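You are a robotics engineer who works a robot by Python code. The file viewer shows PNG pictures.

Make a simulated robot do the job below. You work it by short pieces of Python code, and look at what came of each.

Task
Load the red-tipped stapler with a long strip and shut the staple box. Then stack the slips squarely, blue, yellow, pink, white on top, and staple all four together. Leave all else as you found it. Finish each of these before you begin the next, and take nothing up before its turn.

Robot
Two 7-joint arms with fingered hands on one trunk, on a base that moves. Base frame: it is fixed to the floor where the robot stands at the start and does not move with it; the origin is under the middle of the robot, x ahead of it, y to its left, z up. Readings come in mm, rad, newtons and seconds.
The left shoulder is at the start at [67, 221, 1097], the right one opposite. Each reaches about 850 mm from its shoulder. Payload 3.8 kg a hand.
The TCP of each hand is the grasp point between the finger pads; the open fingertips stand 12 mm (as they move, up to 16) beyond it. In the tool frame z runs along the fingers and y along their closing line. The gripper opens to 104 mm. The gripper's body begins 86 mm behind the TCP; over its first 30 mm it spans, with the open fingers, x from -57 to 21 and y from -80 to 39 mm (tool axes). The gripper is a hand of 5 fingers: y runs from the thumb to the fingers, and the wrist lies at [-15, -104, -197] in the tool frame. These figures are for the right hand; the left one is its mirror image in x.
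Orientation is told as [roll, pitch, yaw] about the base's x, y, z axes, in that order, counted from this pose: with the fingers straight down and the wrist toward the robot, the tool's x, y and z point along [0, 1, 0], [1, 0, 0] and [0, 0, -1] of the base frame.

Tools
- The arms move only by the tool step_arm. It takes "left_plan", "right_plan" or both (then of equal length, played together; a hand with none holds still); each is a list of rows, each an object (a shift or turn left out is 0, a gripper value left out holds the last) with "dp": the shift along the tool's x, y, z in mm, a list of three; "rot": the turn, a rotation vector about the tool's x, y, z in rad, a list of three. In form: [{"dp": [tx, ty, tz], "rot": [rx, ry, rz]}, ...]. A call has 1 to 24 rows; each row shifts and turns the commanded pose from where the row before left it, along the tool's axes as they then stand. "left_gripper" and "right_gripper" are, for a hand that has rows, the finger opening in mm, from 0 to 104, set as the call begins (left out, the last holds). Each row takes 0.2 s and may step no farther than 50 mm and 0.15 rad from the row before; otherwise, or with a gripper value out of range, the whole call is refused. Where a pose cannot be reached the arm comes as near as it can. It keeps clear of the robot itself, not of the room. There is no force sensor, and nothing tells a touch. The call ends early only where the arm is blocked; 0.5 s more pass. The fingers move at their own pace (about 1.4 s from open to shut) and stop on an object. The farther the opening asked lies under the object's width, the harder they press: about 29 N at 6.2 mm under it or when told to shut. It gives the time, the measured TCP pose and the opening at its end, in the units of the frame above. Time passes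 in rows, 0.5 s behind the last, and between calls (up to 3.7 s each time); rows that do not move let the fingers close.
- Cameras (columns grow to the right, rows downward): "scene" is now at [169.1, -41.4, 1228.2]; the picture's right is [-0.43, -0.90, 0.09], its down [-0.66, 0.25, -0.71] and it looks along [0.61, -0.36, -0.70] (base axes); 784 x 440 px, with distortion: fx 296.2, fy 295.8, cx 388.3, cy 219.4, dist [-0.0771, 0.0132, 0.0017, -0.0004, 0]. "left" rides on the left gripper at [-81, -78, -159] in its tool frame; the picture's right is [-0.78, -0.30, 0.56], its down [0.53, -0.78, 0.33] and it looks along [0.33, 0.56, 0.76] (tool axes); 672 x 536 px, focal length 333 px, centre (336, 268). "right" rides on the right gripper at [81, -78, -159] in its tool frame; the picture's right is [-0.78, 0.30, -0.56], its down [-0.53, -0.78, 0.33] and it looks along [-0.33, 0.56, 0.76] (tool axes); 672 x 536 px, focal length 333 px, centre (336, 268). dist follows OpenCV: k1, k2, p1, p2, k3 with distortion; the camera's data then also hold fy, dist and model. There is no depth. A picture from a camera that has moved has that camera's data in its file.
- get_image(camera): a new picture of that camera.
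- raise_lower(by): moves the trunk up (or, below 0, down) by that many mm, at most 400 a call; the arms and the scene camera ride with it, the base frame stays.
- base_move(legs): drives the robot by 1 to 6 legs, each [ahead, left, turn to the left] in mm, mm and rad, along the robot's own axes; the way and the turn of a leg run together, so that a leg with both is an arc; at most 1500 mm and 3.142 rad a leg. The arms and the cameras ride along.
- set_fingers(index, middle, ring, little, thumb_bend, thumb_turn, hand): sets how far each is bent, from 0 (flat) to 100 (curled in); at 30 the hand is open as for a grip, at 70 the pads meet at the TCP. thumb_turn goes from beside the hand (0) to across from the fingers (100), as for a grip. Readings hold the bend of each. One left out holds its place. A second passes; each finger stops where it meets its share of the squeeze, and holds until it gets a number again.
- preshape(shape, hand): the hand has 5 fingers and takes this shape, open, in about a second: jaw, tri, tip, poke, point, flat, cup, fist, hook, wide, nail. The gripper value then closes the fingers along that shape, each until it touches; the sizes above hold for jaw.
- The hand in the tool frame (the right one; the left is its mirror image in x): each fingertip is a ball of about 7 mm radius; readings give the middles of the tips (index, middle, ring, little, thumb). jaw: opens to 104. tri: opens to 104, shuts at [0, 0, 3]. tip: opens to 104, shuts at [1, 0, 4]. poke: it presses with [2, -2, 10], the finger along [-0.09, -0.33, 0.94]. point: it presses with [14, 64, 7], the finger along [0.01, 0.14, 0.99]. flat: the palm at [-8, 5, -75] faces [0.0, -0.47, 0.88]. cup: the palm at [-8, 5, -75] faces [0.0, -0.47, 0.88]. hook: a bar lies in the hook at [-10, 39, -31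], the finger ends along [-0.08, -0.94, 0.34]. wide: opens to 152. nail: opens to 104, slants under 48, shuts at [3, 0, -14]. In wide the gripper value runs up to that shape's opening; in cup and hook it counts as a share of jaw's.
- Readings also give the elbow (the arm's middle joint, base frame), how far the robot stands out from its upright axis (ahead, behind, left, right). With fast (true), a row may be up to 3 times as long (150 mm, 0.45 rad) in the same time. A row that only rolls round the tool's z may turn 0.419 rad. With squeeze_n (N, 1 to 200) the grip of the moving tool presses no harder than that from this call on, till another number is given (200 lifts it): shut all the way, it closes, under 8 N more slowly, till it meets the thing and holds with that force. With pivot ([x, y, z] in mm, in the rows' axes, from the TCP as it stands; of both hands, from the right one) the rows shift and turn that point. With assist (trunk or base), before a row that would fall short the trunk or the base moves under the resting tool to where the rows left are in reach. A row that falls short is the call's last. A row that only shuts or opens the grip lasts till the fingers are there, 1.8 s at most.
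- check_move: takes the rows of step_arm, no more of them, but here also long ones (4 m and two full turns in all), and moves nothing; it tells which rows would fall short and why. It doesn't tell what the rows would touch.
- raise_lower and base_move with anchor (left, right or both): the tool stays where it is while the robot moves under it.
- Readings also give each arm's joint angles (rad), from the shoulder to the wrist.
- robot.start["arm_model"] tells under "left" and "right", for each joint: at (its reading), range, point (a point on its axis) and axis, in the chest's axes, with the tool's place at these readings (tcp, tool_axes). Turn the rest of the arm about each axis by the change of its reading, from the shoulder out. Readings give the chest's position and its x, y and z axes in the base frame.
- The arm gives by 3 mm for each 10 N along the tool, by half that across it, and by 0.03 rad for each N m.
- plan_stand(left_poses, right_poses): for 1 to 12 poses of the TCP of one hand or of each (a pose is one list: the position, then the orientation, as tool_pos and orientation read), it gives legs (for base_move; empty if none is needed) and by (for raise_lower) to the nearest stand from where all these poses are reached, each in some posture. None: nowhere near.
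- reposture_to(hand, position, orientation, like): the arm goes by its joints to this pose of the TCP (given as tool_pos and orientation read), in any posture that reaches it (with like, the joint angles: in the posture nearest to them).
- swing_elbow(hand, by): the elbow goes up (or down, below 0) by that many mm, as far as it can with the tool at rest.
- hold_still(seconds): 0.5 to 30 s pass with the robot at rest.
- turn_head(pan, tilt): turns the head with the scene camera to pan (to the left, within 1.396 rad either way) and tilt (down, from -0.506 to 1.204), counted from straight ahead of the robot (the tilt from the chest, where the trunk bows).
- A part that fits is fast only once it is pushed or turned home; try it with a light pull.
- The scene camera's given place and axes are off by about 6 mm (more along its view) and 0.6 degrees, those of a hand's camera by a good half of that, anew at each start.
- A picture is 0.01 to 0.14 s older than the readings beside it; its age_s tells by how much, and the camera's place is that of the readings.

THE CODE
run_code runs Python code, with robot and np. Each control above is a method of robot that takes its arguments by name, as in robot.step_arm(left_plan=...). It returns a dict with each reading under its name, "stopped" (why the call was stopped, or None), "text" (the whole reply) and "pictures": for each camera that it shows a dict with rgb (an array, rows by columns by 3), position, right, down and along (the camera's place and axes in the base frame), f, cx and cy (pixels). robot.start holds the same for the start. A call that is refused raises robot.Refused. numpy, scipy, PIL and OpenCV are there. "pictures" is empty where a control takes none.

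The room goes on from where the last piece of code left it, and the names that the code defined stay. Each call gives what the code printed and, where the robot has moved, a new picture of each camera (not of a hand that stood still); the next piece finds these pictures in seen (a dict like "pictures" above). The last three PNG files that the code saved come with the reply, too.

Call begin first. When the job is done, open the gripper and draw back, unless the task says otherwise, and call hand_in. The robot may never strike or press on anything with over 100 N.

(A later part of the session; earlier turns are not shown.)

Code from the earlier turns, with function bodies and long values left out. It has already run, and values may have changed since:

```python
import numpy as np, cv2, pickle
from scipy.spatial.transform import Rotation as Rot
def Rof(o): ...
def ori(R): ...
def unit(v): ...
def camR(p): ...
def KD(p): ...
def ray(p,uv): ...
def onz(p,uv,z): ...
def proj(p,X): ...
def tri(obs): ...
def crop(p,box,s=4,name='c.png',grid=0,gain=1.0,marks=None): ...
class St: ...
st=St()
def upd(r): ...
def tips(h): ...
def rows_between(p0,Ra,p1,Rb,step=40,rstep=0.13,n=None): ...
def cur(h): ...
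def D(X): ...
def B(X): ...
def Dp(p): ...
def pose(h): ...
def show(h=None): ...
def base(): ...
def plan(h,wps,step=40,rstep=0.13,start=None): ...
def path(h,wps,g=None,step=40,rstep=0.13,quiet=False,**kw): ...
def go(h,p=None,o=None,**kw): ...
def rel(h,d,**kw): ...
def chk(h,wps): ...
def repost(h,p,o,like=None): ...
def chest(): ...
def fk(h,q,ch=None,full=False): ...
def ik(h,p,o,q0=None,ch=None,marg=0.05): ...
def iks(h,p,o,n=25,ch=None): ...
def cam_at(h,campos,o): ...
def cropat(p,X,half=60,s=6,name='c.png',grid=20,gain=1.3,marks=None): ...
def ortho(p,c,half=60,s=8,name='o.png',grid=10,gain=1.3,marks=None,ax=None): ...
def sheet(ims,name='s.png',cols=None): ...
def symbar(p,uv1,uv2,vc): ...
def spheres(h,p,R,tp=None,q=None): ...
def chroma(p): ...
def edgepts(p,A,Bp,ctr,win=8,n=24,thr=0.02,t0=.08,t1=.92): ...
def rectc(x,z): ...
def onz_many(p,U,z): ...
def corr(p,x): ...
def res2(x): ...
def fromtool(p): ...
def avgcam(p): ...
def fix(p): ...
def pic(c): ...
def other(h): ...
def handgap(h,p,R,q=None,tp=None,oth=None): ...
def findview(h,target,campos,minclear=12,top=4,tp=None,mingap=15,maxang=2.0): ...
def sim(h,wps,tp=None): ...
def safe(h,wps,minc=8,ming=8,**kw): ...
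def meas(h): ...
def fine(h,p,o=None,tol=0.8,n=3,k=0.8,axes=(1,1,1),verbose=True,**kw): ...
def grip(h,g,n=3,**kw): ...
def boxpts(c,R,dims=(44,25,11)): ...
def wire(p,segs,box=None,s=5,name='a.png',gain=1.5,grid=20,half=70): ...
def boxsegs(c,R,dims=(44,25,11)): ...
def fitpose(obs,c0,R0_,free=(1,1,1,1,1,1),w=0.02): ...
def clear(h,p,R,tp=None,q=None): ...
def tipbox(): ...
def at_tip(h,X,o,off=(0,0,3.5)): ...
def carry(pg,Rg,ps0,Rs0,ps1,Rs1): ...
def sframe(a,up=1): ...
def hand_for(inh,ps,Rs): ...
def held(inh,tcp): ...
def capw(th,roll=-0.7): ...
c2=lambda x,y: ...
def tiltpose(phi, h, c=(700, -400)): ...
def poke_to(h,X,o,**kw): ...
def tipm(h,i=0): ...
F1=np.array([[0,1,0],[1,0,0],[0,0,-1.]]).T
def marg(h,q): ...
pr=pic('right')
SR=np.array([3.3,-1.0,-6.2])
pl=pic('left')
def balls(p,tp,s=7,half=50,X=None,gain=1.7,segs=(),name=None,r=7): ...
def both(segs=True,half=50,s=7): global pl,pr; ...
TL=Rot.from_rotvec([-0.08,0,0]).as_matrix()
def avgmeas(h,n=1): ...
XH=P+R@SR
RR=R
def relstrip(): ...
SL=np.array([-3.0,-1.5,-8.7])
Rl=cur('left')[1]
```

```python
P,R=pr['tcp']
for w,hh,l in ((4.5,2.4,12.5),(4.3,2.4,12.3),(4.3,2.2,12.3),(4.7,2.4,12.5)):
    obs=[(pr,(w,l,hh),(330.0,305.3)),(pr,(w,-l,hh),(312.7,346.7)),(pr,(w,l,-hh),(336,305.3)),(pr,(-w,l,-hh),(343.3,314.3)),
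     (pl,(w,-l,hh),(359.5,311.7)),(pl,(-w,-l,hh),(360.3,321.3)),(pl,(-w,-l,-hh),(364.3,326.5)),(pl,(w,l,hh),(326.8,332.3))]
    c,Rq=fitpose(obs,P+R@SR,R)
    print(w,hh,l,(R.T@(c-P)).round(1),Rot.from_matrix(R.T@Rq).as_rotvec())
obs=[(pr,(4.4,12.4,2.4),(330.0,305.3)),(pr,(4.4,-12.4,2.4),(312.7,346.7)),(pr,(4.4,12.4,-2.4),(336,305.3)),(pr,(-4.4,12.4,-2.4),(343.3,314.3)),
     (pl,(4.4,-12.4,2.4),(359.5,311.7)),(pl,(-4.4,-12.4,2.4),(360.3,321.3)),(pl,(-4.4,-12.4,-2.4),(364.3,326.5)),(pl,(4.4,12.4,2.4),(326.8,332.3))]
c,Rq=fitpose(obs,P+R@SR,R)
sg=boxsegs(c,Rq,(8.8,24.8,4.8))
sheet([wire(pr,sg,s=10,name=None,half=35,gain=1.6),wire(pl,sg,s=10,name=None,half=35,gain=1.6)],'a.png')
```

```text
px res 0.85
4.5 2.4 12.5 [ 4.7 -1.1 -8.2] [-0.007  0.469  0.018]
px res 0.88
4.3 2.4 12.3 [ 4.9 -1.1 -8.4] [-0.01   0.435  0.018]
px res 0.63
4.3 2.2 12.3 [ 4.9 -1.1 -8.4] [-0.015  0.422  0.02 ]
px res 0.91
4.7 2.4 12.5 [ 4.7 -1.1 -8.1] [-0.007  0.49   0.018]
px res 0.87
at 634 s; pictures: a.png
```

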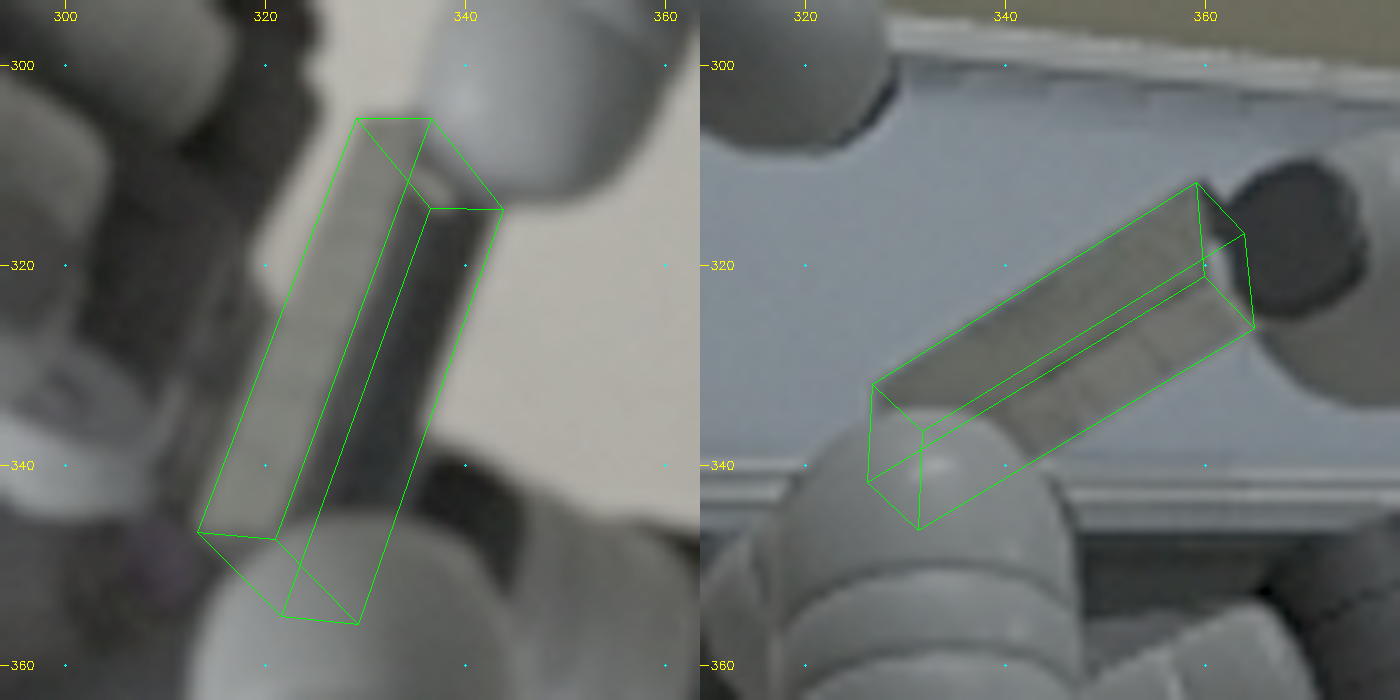

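```python
SR=R.T@(c-P); SRR=R.T@Rq
def stripR():
    P,R=meas('right'); return P+R@SR,R@SRR
def relstrip():
    X,Q=stripR(); Pl,Rl=meas('left'); return Rl.T@(X-Pl),Rl
def both(segs=True,half=50,s=7):
    global pl,pr
    pl=pic('left'); pr=pic('right')
    P,R=pr['tcp']; Pl,Rl=pl['tcp']; X=P+R@SR
    tp=[P+R@pr['ft']['right'][i] for i in (0,4)]+[Pl+Rl@pl['ft']['left'][i] for i in (0,4)]
    sg=boxsegs(X,R@SRR,(8.8,24.8,4.8)) if segs else ()
    sheet([balls(pr,tp,s,half,X,segs=sg),balls(pl,tp,s,half,X,segs=sg)],'a.png')
    sheet([balls(pr,[],s,half,X),balls(pl,[],s,half,X)],'b.png')
    print('strip in left tool',(Rl.T@(X-Pl)).round(1),'rot',Rot.from_matrix((R@SRR@F1).T@Rl).as_rotvec().round(3))
rel('left',-cur('left')[1][:,2]*15,step=8)
Rn=RR@SRR.T; pn=XH-Rn@SR
print(ori(Rn),sim('right',[(pn,Rn)]))
ok=safe('right',[(pn,Rn)],minc=15,ming=0,rstep=0.08)
X,Q=stripR(); RL=Q@F1@TL; SL=np.array([-3.0,-0.2,-13.2]); pL=X-RL@SL
fine('left',pL-RL[:,2]*18,RL,tol=0.8,n=1,step=8)
both(half=50,s=7)
```

```text
left at [ 670.5 -315.1  876.8] err [-1.9  1.   1.7] [-0.008  0.004  0.001] gap 17.4
[1.547 0.734 0.502] (0.0, 39.7, 26.4, array([ 0.86,  0.24, -0.59,  1.33,  1.55, -1.23,  1.04]))
right at [ 666.  -328.3  869.1] err [-0.1 -0.3  0.4] [-0.002 -0.003 -0.002] gap 17.4
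left fine [ 673.  -328.3  872.6] err [-1.  -0.2 -0.4] [-0.006 -0.001  0.002] it 1 cmd [ 674.7 -329.3  871.2]
strip in left tool [-2.5  1.   4.8] rot [-0.086 -0.002 -0.001]
at 638 s; pictures: scene, right, a.png, b.png
```

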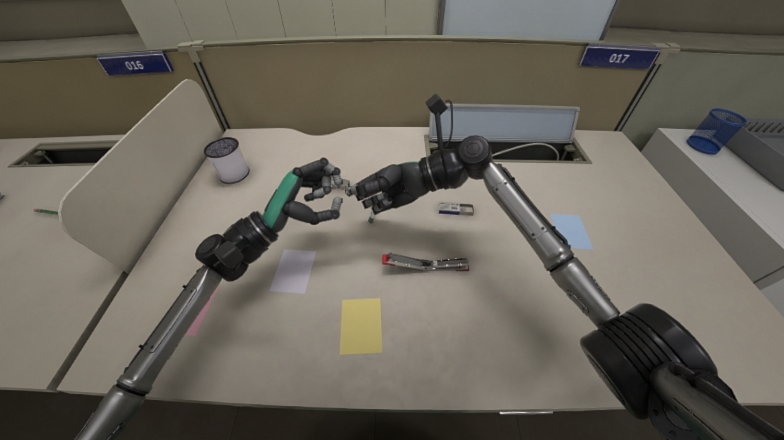

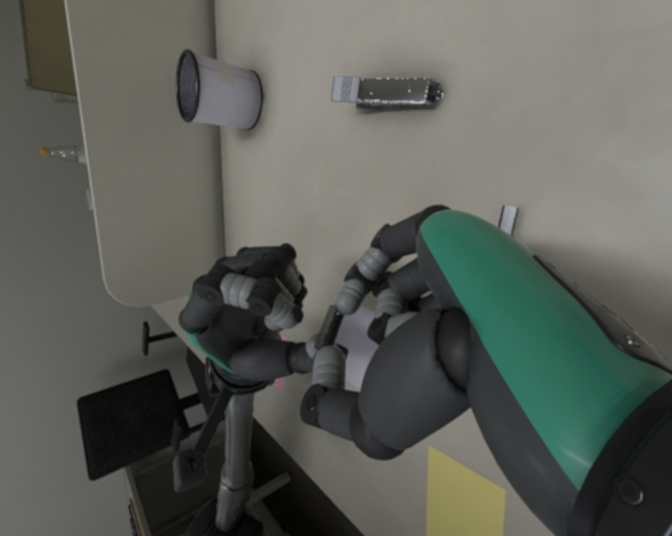

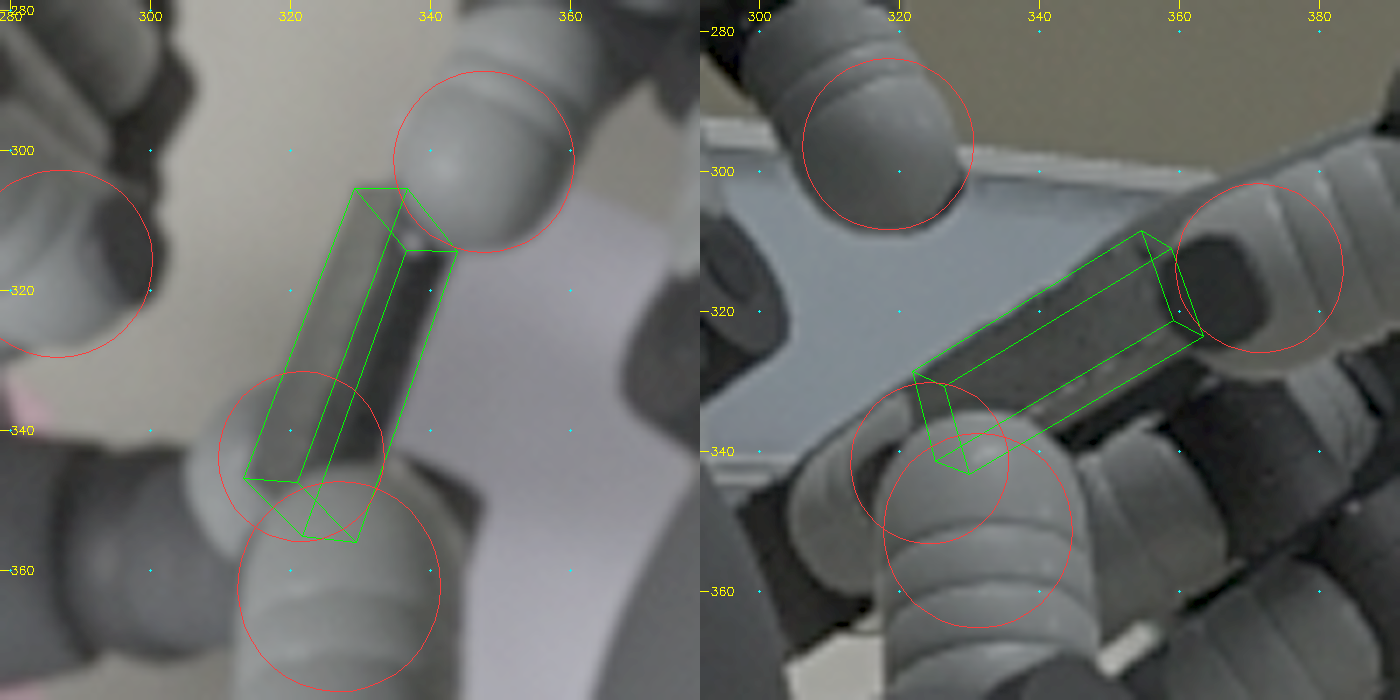

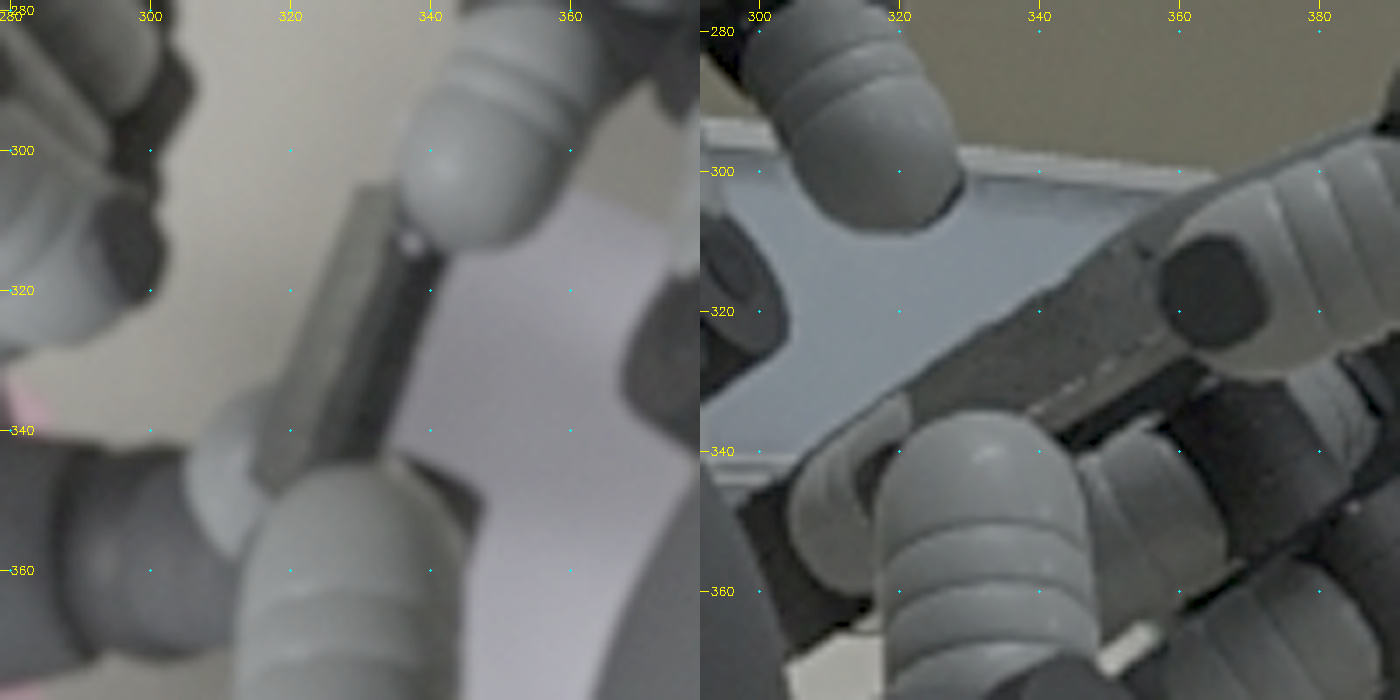

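```python
def servo(tolz=0.6,toly=0.6,n=5):
    for it in range(n):
        s,Rl=relstrip(); e=s-SL; print(s.round(1))
        if abs(e[2])<tolz and abs(e[1])<toly and abs(e[0])<1.5: break
        rel('left',Rl@e*0.92,quiet=True,step=5)
servo()
grip('left',12,3)
both(half=50,s=7)
```

```text
[-2.5  1.   4.8]
[ -3.3  -0.  -11.3]
[ -3.7  -0.7 -13.8]
left gap 12.7 idx [-3.0, 13.1, -14.1] thumb [-2.3, -14.5, -15.5] pos [ 680.  -346.   868.6]
strip in left tool [ -3.5  -1.1 -13.8] rot [-0.086 -0.001 -0.001]
at 641 s; pictures: scene, left, a.png, b.png
```

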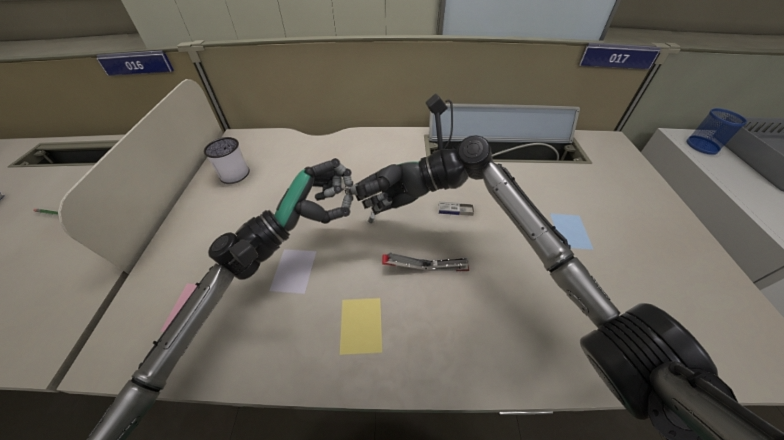

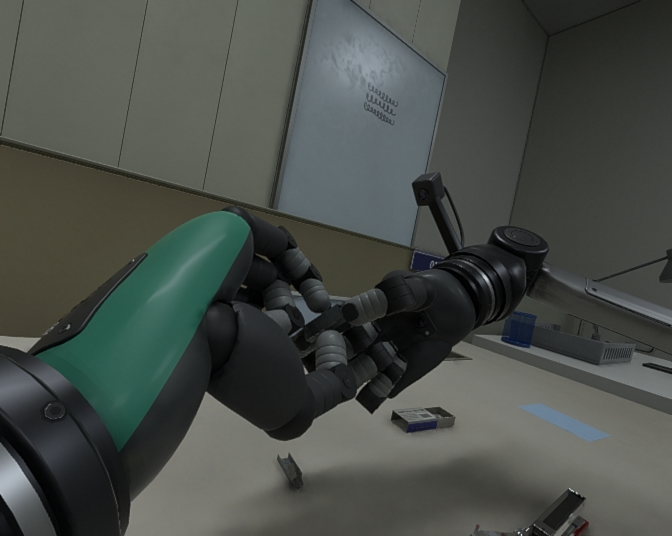

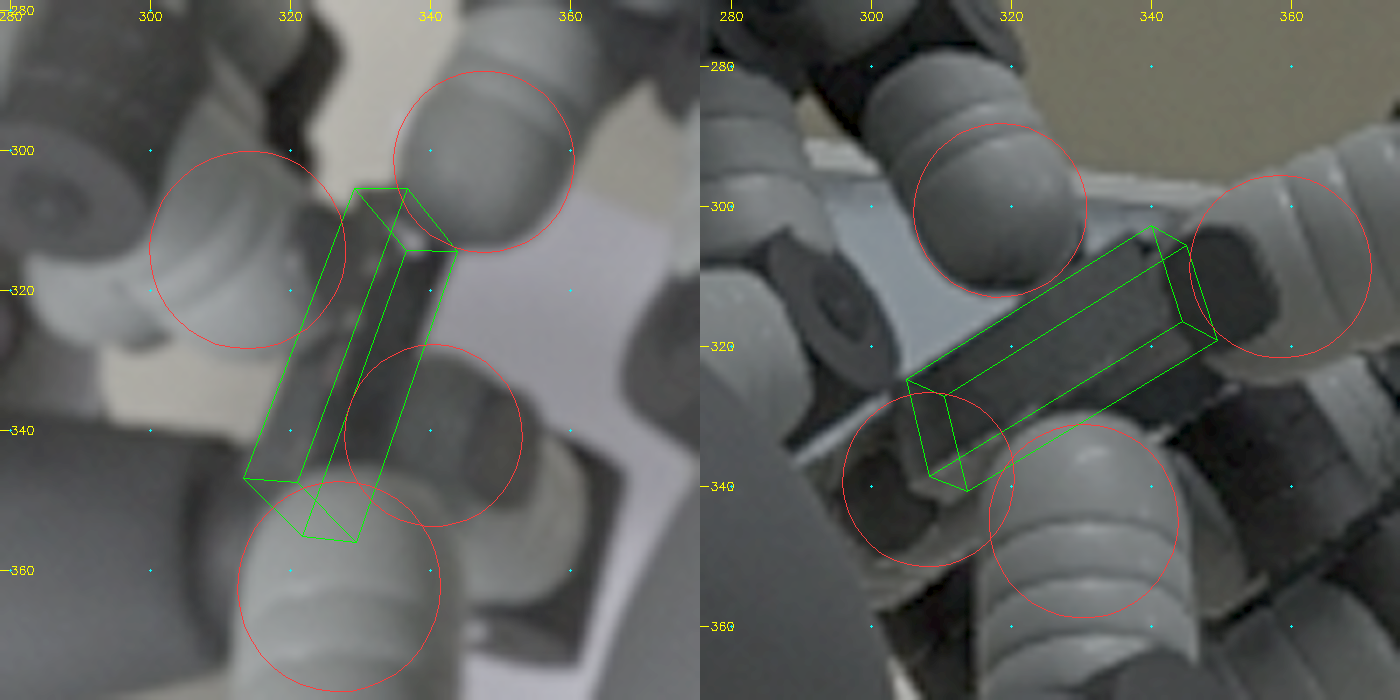

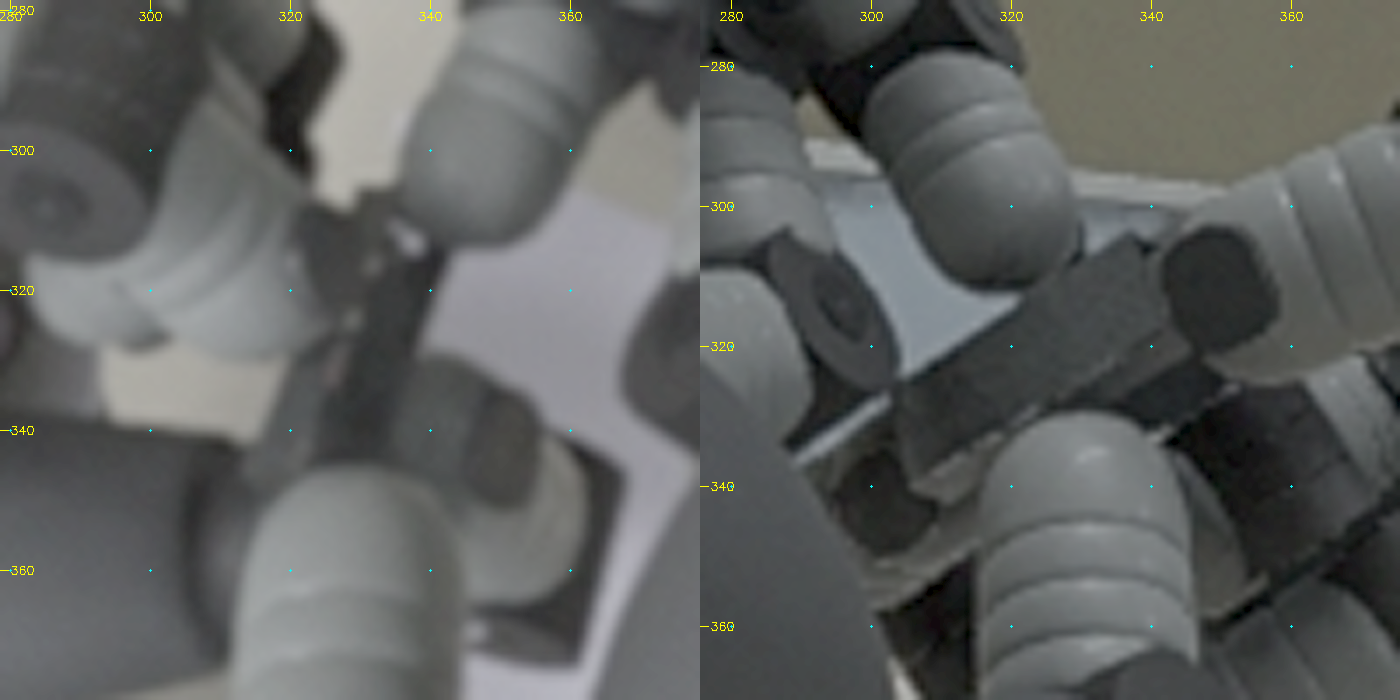

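```python
SL=np.array([-3.0,-0.6,-12.6]); servo(0.7,0.8,3)
grip('left',0,5,squeeze_n=4)
print(st.r['right_fingertips'],st.r['right_finger_gap'])
both(half=50,s=7)
```

```text
[ -3.5  -1.1 -13.8]
[ -2.8   0.7 -13.4]
[ -3.1  -0.5 -11.5]
left gap 5.6 idx [-4.4, 9.8, -12.8] thumb [-3.1, -11.1, -14.1] pos [ 680.3 -345.1  870.2]
[[2.4, 16.5, -13.4], [-8.7, -3.3, -54.1], [-25.0, -5.4, -62.0], [-37.0, -7.3, -67.7], [3.0, -19.0, -13.7]] 17.3
strip in left tool [ -2.6  -2.6 -12.9] rot [-0.087 -0.002 -0.002]
at 644 s; pictures: scene, left, a.png, b.png
```

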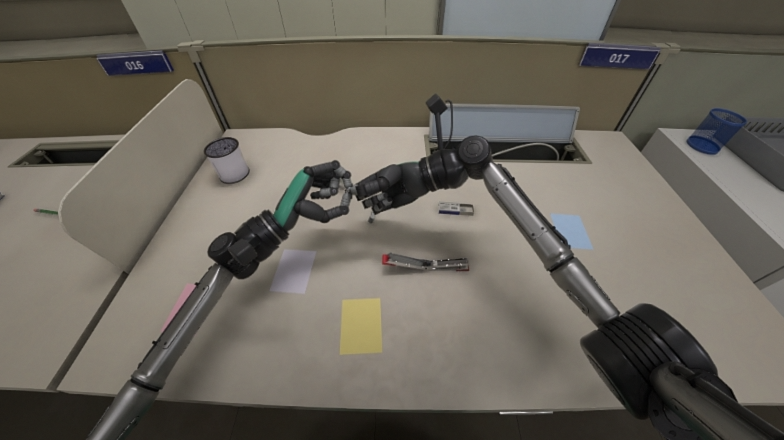

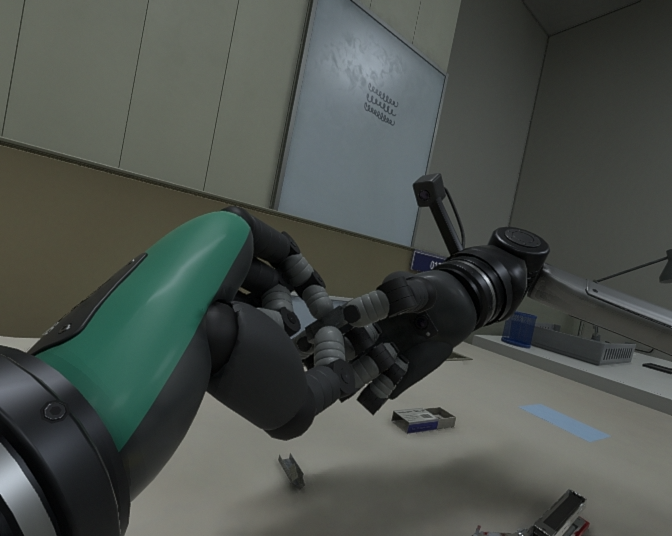

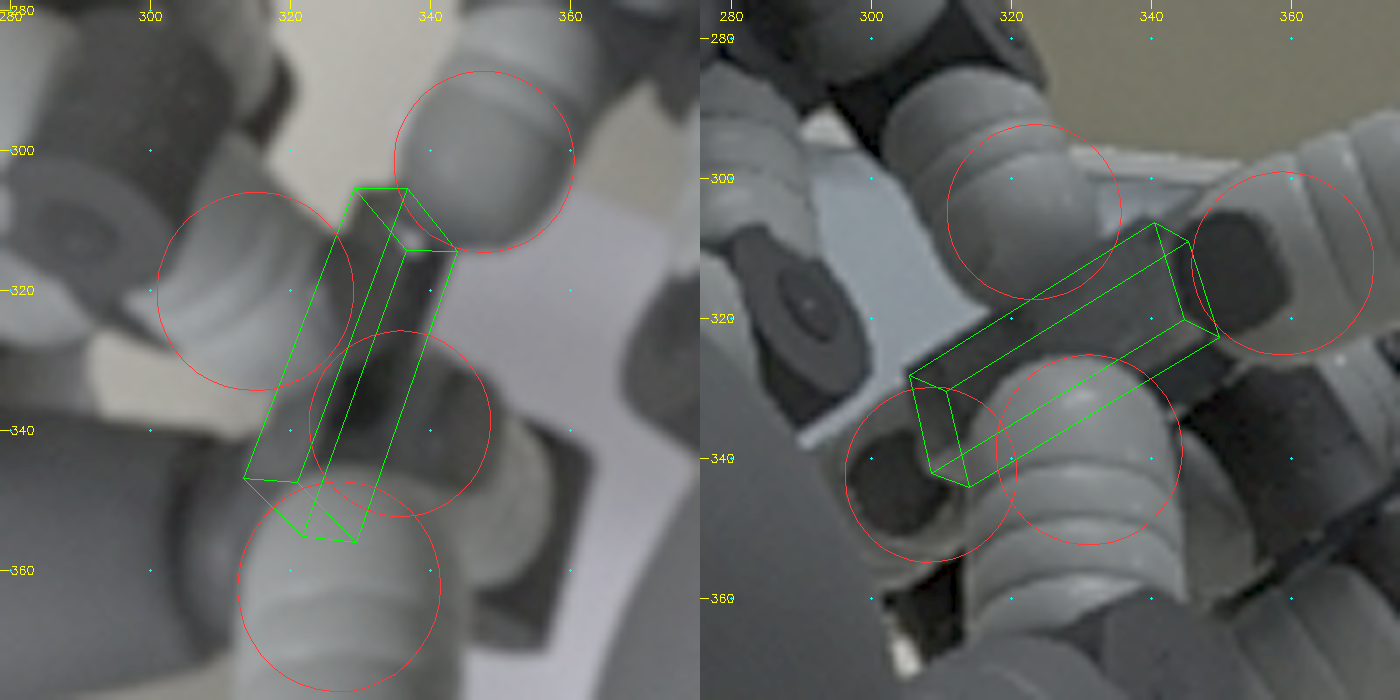

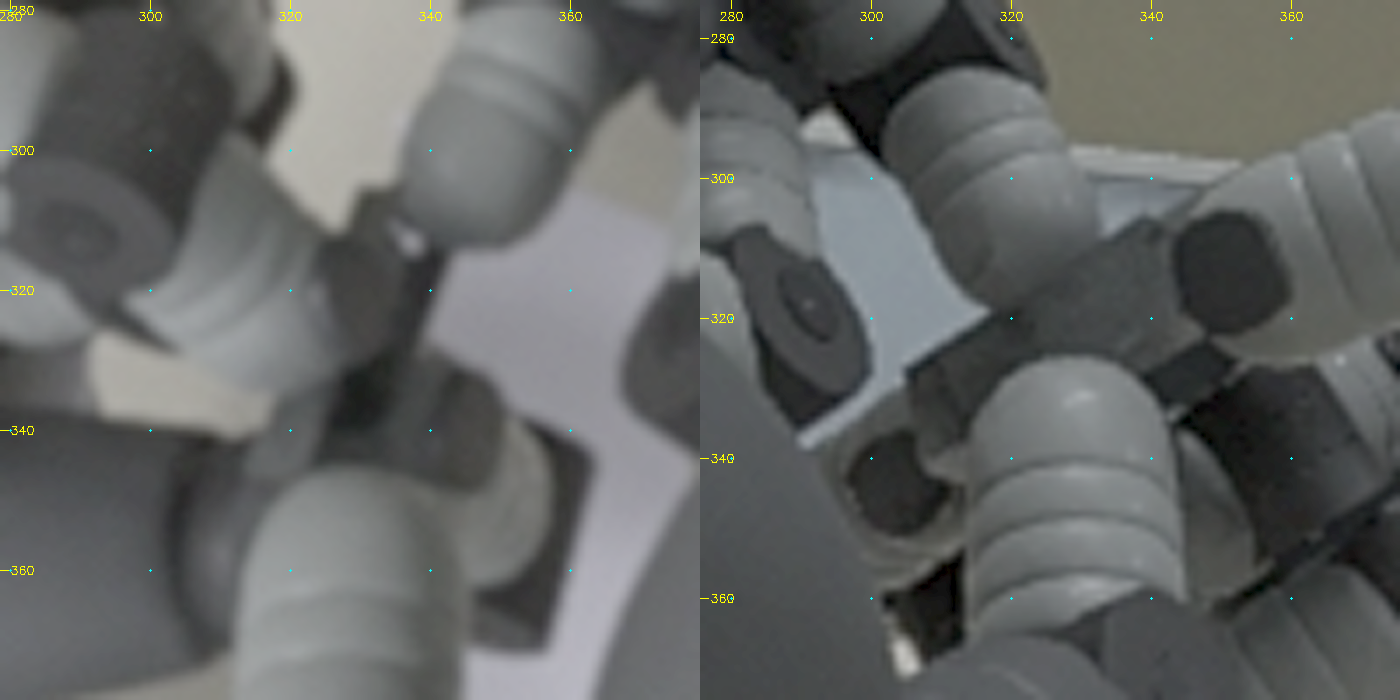

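```python
grip('right',34,3)
print(st.r['left_finger_gap'],st.r['left_fingertips'])
rel('right',-cur('right')[1][:,2]*25,step=6)
print(st.r['left_finger_gap'],st.r['left_fingertips'])
pl=pic('left'); pr=pic('right')
Pl,Rl=pl['tcp']; X=Pl+Rl@np.array([-3,-1.5,-13])
sheet([cropat(pr,X,35,10,None,20,1.8),cropat(pl,X,35,10,None,20,1.8)],'a.png')
```

```text
right gap 34.9 idx [2.6, 24.2, -14.2] thumb [0.7, -24.7, -14.5] pos [ 666.3 -328.2  869.3]
5.5 [[-4.4, 9.8, -12.8], [7.7, -3.9, -54.3], [24.9, -6.7, -61.5], [35.6, -7.0, -67.9], [-3.1, -11.1, -14.1]]
right at [ 680.4 -349.   870.4] err [1.9 0.6 1.2] [-0.002 -0.004 -0.003] gap 34.9
5.5 [[-4.4, 9.8, -12.8], [7.7, -3.9, -54.3], [24.9, -6.7, -61.5], [35.6, -7.0, -67.9], [-3.1, -11.1, -14.1]]
at 648 s; pictures: scene, right, a.png
```

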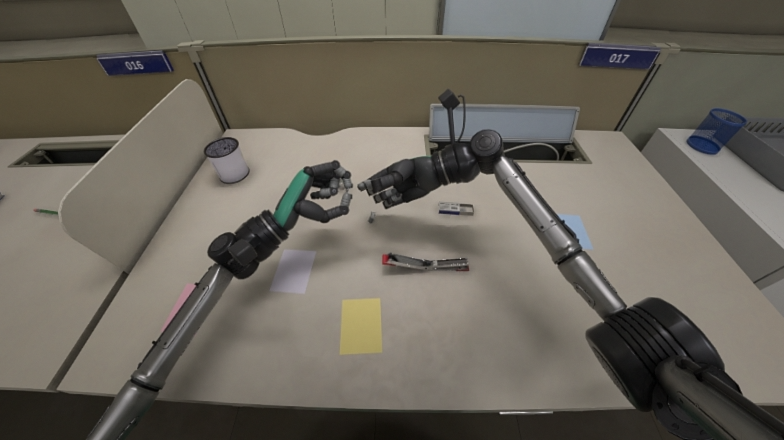

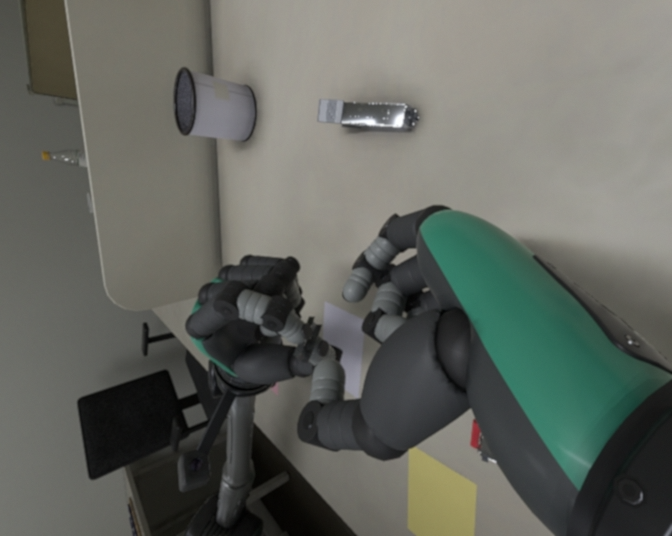

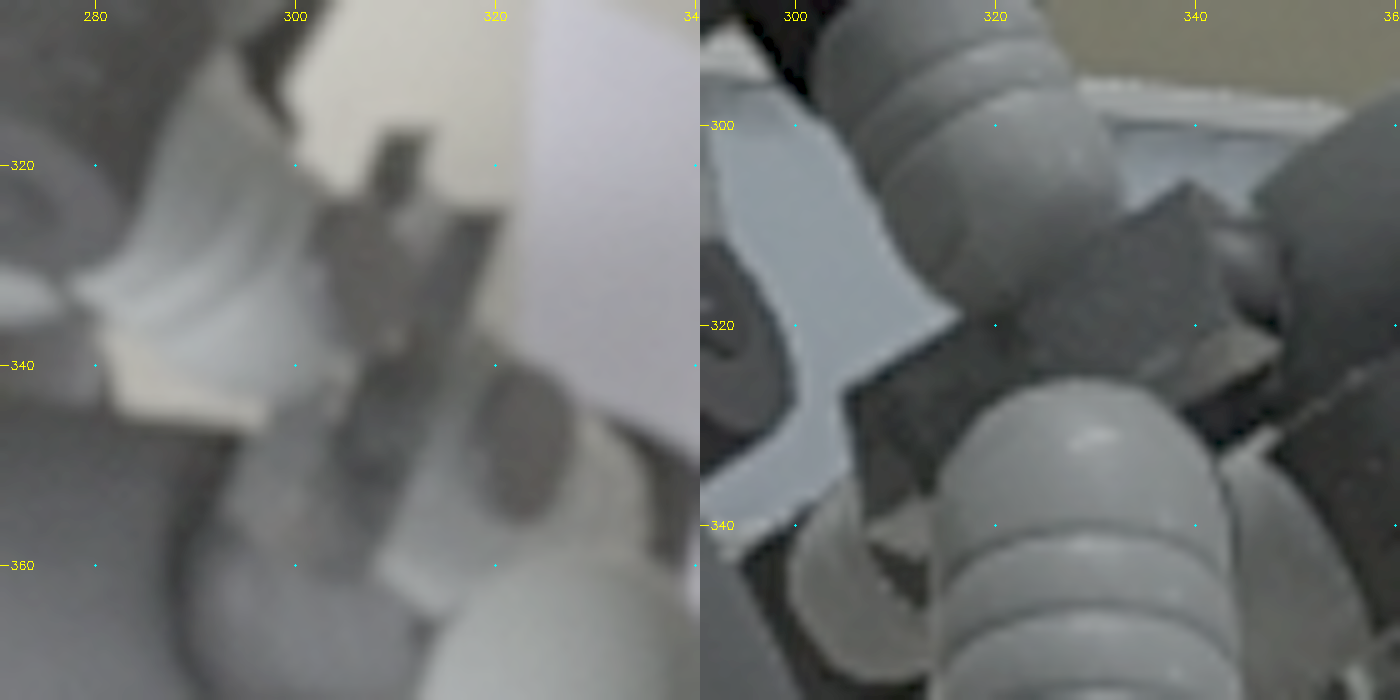

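```python
w,l,hh=4.4,12.4,2.3
obs=[(pl,(w,-l,hh),(339.5,305.5)),(pl,(-w,-l,hh),(343.7,319.3)),(pl,(-w,-l,-hh),(348.8,322.3)),(pl,(w,l,hh),(304.7,326.7)),(pl,(-w,l,hh),(307,340.2)),
     (pr,(w,l,hh),(308.5,316.5)),(pr,(w,l,-hh),(313.7,316.5)),(pr,(-w,l,hh),(315.3,324.5)),(pr,(-w,l,-hh),(320.8,324.7))]
c,Rq=fitpose(obs,X,Rl@F1.T)
SLp=Rl.T@(c-Pl); SLR=Rl.T@Rq
print(SLp.round(1),Rot.from_matrix(SLR@F1).as_rotvec())
sg=boxsegs(c,Rq,(8.8,24.8,4.6))
sheet([wire(pr,sg,s=10,name=None,half=35,gain=1.6),wire(pl,sg,s=10,name=None,half=35,gain=1.6)],'a.png')
```

```text
px res 0.71
[ -2.4  -2.  -13.1] [ 0.114 -0.001  0.016]
at 648 s; pictures: a.png
```

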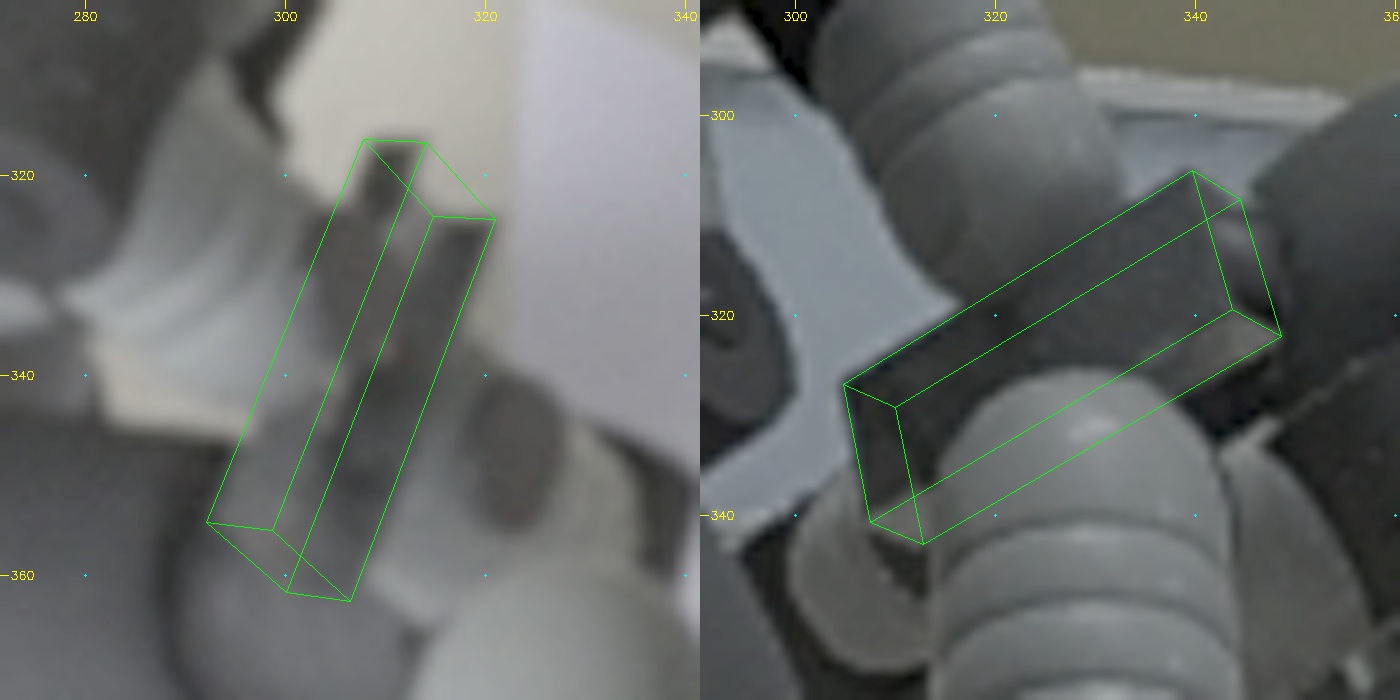

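```python
Q=np.eye(3); RLd=Q@SLR.T; print(ori(RLd))
XD=np.array([672,-300,760.]); pLd=XD-RLd@SLp
print(pLd)
print(sim('right',[((660,-480,900),None),((640,-560,880),Rof([0.7,0,0.6]))]))
print(ik('left',np.array([600,-517,765.]),Rof([0.12,0.1,0]),None,None,0.1), ik('left',pLd,RLd,None,None,0.1))
print(findview('right',(672,-300,753),(672,-450,800),minclear=8,maxang=3,mingap=-100))
```

```text
[-0.    -0.114  0.016]
[ 675.404 -297.595  747.197]
(0.0, 67.2, 29.5, array([ 0.7 ,  0.72, -0.3 ,  1.71,  1.57, -1.38,  0.07]))
(array([ 0.566, -0.301, -0.785,  1.575,  2.73 ,  1.713, -2.487]), 0.0009738640419986941) (array([ 1.871,  0.81 , -2.466,  1.963,  2.762,  0.759, -0.691]), 89.25577803043306)
[(1.03, array([ 615.9, -271.1,  852.7]), array([-2.902,  0.868,  1.655]), (332, 100), 9, -6, array([ 0.41,  0.09, -0.51,  1.5 ,  1.75, -0.95,  1.78])), (1.24, array([ 580.2, -280.8,  829.5]), array([-2.43 ,  0.992,  2.291]), (192, 130), 9, 19, array([ 0.51,  0.22, -0.6 ,  1.55,  1.68, -1.17,  2.15])), (1.27, array([ 637.6, -268.4,  861.4]), array([-2.615,  0.837,  1.811]), (332, 100), 18, -10, array([ 0.43,  0.09, -0.53,  1.54,  1.68, -0.86,  2.06])), (1.37, array([ 559.7, -296.1,  840.1]), array([-2.193,  0.885,  2.646]), (92, 120), 18, 35, array([ 0.58,  0.25, -0.62,  1.52,  1.78, -1.36,  2.29]))]
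at 648 s; pictures: none, as the robot has not moved
```

```python
for p,o in ((pLd,RLd),(np.array([600,-517,765.]),Rof([0.12,-0.05,0])),(np.array([600,-517,765.]),Rof([0,0.12,-1.57]))):
    print(p)
    for s in iks('left',p,o)[:4]: print('  ',s)
print('right'); 
for s in iks('right',np.array([600,-517,765.]),Rof([0,-0.12,1.57]))[:4]: print('  ',s)
ok=safe('right',[((660,-480,900),None),((640,-560,880),Rof([0.7,0,0.6]))],minc=15,ming=10)
wp=[((670,-300,850),Rof([-0.5,-0.4,-0.2])),(pLd+[0,0,40],RLd)]
print(sim('left',wp)); print(chk('left',wp))
```

```text
[ 675.404 -297.595  747.197]
   (np.float64(0.58), array([ 0.41,  0.25, -0.45,  1.93, -0.04, -1.33,  0.53]), array([ 279., -130.,  823.]))
   (np.float64(0.58), array([ 0.55,  0.46, -0.65,  1.93,  0.08, -1.33,  0.76]), array([307., -76., 852.]))
   (np.float64(0.58), array([ 0.66,  0.57, -0.79,  1.93,  0.16, -1.31,  0.89]), array([325., -50., 876.]))
   (np.float64(0.58), array([ 0.6 ,  0.53, -0.72,  1.93,  0.12, -1.32,  0.83]), array([316., -61., 865.]))
[ 600. -517.  765.]
   (np.float64(0.39), array([ 1.44,  0.07, -1.68,  1.65,  0.54, -1.62,  1.59]), array([ 471., -199.,  999.]))
   (np.float64(0.18), array([ 1.36,  0.07, -1.61,  1.65, -2.68,  1.65, -1.61]), array([ 463., -198.,  979.]))
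   (np.float64(0.09), array([ 0.43, -0.32, -0.8 ,  1.65,  2.53,  1.58, -2.5 ]), array([ 276., -302.,  838.]))
   (np.float64(0.07), array([ 0.41, -0.33, -0.79,  1.65, -0.63, -1.57,  0.62]), array([ 272., -305.,  838.]))
[ 600. -517.  765.]
   (np.float64(0.57), array([ 1.11,  0.17, -1.1 ,  1.46,  1.13, -1.31, -0.53]), array([ 433., -166.,  928.]))
   (np.float64(0.55), array([ 1.07,  0.15, -1.05,  1.46,  1.09, -1.35, -0.55]), array([ 427., -172.,  919.]))
   (np.float64(0.4), array([ 1.95,  0.12, -2.16,  1.46, -0.95,  0.57,  2.53]), array([ 485., -180., 1133.]))
   (np.float64(0.4), array([ 0.88,  0.  , -0.78,  1.46,  0.83, -1.53, -0.68]), array([ 393., -211.,  882.]))
right
   (np.float64(0.76), array([ 0.84,  0.82, -0.81,  1.75,  1.61, -1.19, -0.99]), array([ 344., -832.,  936.]))
   (np.float64(0.75), array([ 0.76,  0.76, -0.7 ,  1.75,  1.55, -1.26, -0.99]), array([ 339., -821.,  920.]))
   (np.float64(0.67), array([ 0.69,  0.7 , -0.59,  1.75,  1.48, -1.33, -0.99]), array([ 333., -807.,  902.]))
   (np.float64(0.63), array([ 0.66,  0.65, -0.54,  1.76,  1.44, -1.38, -1.  ]), array([ 329., -799.,  892.]))
right at [ 643.6 -560.9  879.5] err [ 3.6 -0.9 -0.5] [ 0.003 -0.006 -0.003] gap 34.9
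(91.2, 41.0, 157.5, array([ 2.03,  0.82, -2.54,  2.05,  2.83,  0.76, -0.7 ]))
every row is in reach
left fingertips at the last pose, as now bent (base frame): [[739.0, -94.0, 803.0], [720.0, -86.0, 842.0], [711.0, -71.0, 850.0], [706.0, -61.0, 854.0], [719.0, -99.0, 802.0]]
at 651 s; pictures: scene, right
```

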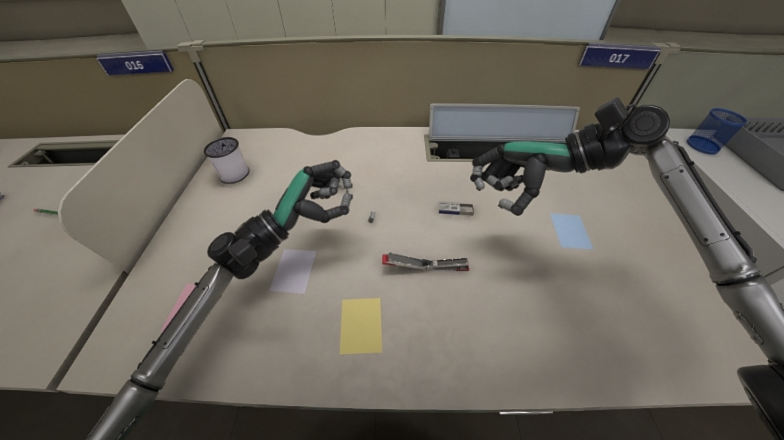

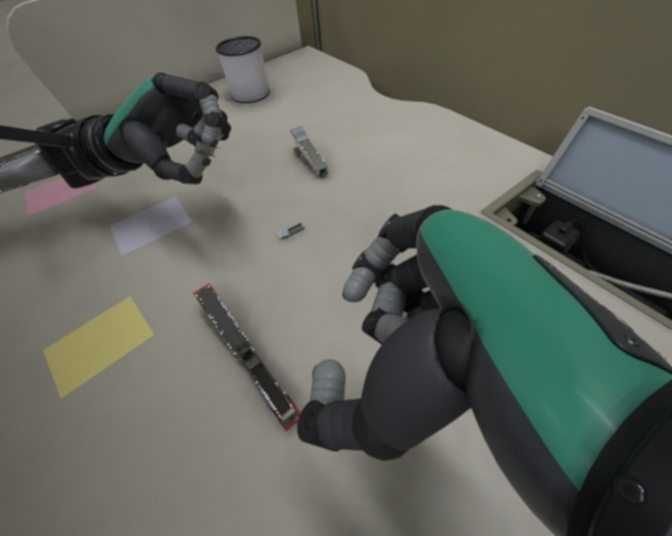

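```python
def jwps(h,p,o,like,n=8,lift=0):
    R=Rof(o) if np.ndim(o)==1 else o
    qg,e=ik(h,np.array(p,float),R,like,None,0.1); q0=np.array(st.r[h+'_joint angles'],float)
    p0,Ra=cur(h); W=[]
    for t in np.linspace(0,1,n+1)[1:]:
        P,Rm=fk(h,q0+(qg-q0)*t)
        W.append((p0+(np.array(p,float)-p0)*t+[0,0,lift*np.sin(np.pi*t)],Rm if t<1 else R))
    return W
W=jwps('left',pLd+[0,0,60],RLd,[0.55,0.46,-0.65,1.93,0.08,-1.33,0.76],lift=10)
for w_ in W: print(w_[0].round(0),ori(w_[1]).round(2))
print(sim('left',W))
```

```text
[ 680. -340.  865.] [-1.06 -0.74 -0.28]
[ 679. -334.  860.] [-0.87 -0.64 -0.52]
[ 679. -328.  855.] [-0.71 -0.47 -0.67]
[ 678. -322.  848.] [-0.57 -0.29 -0.71]
[ 677. -316.  839.] [-0.43 -0.12 -0.64]
[ 677. -310.  830.] [-0.27 -0.02 -0.48]
[ 676. -304.  819.] [-0.11 -0.01 -0.25]
[ 675. -298.  807.] [-0.   -0.11  0.02]
(0.0, 39.3, 162.9, array([ 1.13,  0.79, -1.19,  2.02,  0.44, -1.35,  1.18]))
at 651 s; pictures: none, as the robot has not moved
```

```python
ok=safe('left',W,minc=20,ming=20,rstep=0.11)
show('left')
V=findview('right',(672,-300,756),(665,-470,830),minclear=45,maxang=2.0,mingap=15,top=6)
for v in V: print(v)
```

```text
left at [ 673.9 -297.1  808.2] err [-1.5  0.5  1. ] [-0.013 -0.005  0.001] gap 6.1
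left [ 673.9 -297.1  808.2] [-0.013 -0.118  0.018] gap 6.1 nail q [ 1.13  0.8  -1.18  2.03  0.44 -1.34  1.18] elb [381.   3. 973.]
(2.37, array([ 782.5, -315.7,  813. ]), array([-0.853, -0.319,  2.021]), (192, 130), 48, 19, array([ 0.98,  0.09, -0.6 ,  1.04,  1.56, -0.96, -2.04]))
(2.38, array([ 797.2, -327.1,  832.6]), array([-0.849, -0.546,  1.916]), (92, 120), 48, 46, array([ 0.93,  0.07, -0.48,  1.02,  1.68, -0.92, -2.04]))
(2.49, array([ 782.9, -316.9,  854.5]), array([-1.035, -0.462,  2.087]), (92, 120), 48, 28, array([ 0.9 ,  0.08, -0.49,  1.11,  1.71, -0.95, -2.2 ]))
(2.53, array([ 763. , -301.9,  822.9]), array([-0.561, -0.806,  1.949]), (112, 270), 48, 32, array([ 1.07, -0.06, -0.38,  0.63,  1.82, -1.23, -2.04]))
at 657 s; pictures: scene, left
```

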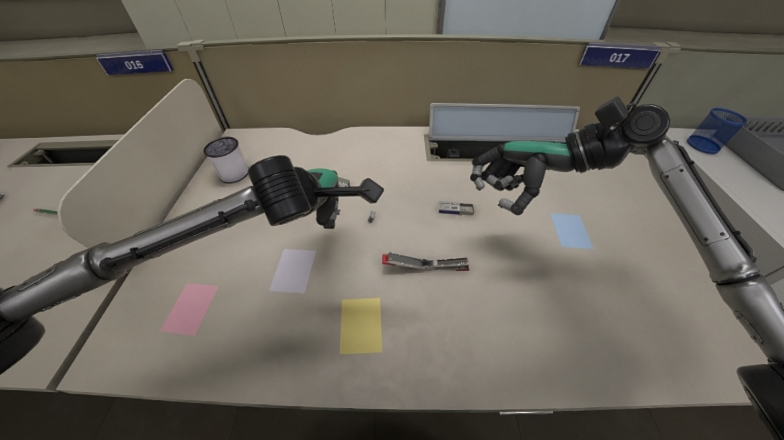

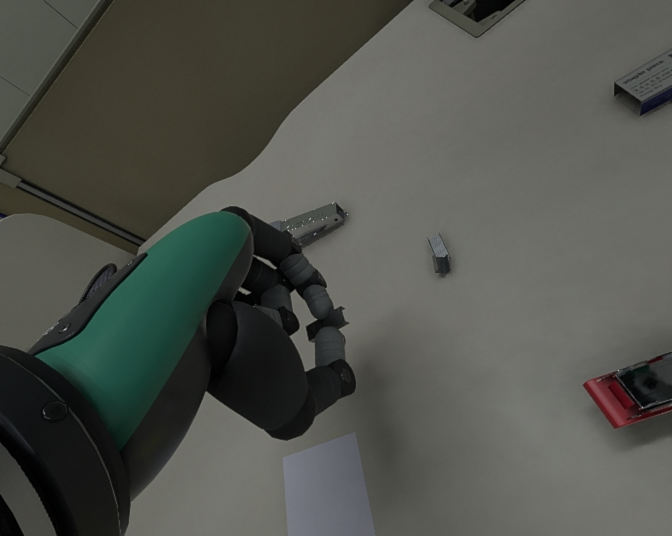

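```python
V=findview('right',(672,-300,756),(672,-490,880),minclear=45,maxang=1.6,mingap=25,top=4)
for v in V: print(v)
go('left',pLd+[0,0,8],RLd,step=15)
for z in (750,748,747,746,745,744,743):
    go('left',[pLd[0],pLd[1],z],RLd,quiet=True)
    P,R=meas('left'); ft=np.array(st.r['left_fingertips'])
    print(z,P.round(1),ori(R).round(3),'ball z',(P+R@ft[0])[2].round(1),(P+R@ft[4])[2].round(1),st.r['left_finger_gap'],ft[0],ft[4])
    if P[2]-z>2.6: break
```

```text
(1.89, array([ 812.4, -376.1,  807.6]), array([-0.381, -0.446,  1.518]), (92, 120), 50, 96, array([ 1.05,  0.14, -0.57,  0.97,  1.45, -0.95, -1.45]))
(2.02, array([ 809.3, -360.9,  830.9]), array([-0.566, -0.439,  1.707]), (92, 120), 72, 79, array([ 1.04,  0.14, -0.56,  1.02,  1.5 , -0.96, -1.64]))
(2.05, array([ 780.2, -344. ,  809.8]), array([-0.043, -0.69 ,  1.437]), (112, 270), 46, 76, array([ 1.08,  0.03, -0.44,  0.72,  1.68, -1.14, -1.52]))
(2.17, array([ 773.8, -332.5,  827.5]), array([-0.26 , -0.692,  1.685]), (112, 270), 63, 56, array([ 1.1 ,  0.02, -0.45,  0.74,  1.7 , -1.19, -1.68]))
left at [ 674.8 -298.3  756.1] err [-0.6 -0.7  0.9] [-0.013 -0.003 -0.   ] gap 6.1
750 [ 674.1 -297.5  749.8] [-0.012 -0.116  0.018] ball z 765.3 762.6 6.1 [ -3.4   8.6 -14.5] [ -3.1 -11.1 -14.1]
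748 [ 674.9 -297.   748. ] [-0.012 -0.116  0.017] ball z 763.4 760.7 6.1 [ -3.4   8.6 -14.5] [ -3.1 -11.1 -14.1]
747 [ 674.  -298.2  746.8] [-0.013 -0.116  0.017] ball z 761.4 759.6 5.2 [ -4.6   8.6 -13.6] [ -3.1 -11.1 -14.1]
746 [ 675.4 -297.4  746.5] [-0.013 -0.116  0.018] ball z 761.0 759.2 5.2 [ -4.6   8.6 -13.6] [ -3.1 -11.1 -14.1]
745 [ 674.6 -297.7  743.5] [-0.014 -0.116  0.018] ball z 758.0 756.9 5.3 [ -4.6   8.6 -13.6] [ -4.  -12.  -14.9]
744 [ 675.  -297.6  743.4] [-0.014 -0.117  0.018] ball z 758.0 756.8 5.3 [ -4.6   8.6 -13.6] [ -4.  -12.  -14.9]
743 [ 675.3 -297.3  743.4] [-0.013 -0.118  0.017] ball z 758.0 756.9 5.4 [ -4.6   8.6 -13.6] [ -3.4 -11.9 -15. ]
at 662 s; pictures: scene, left
```

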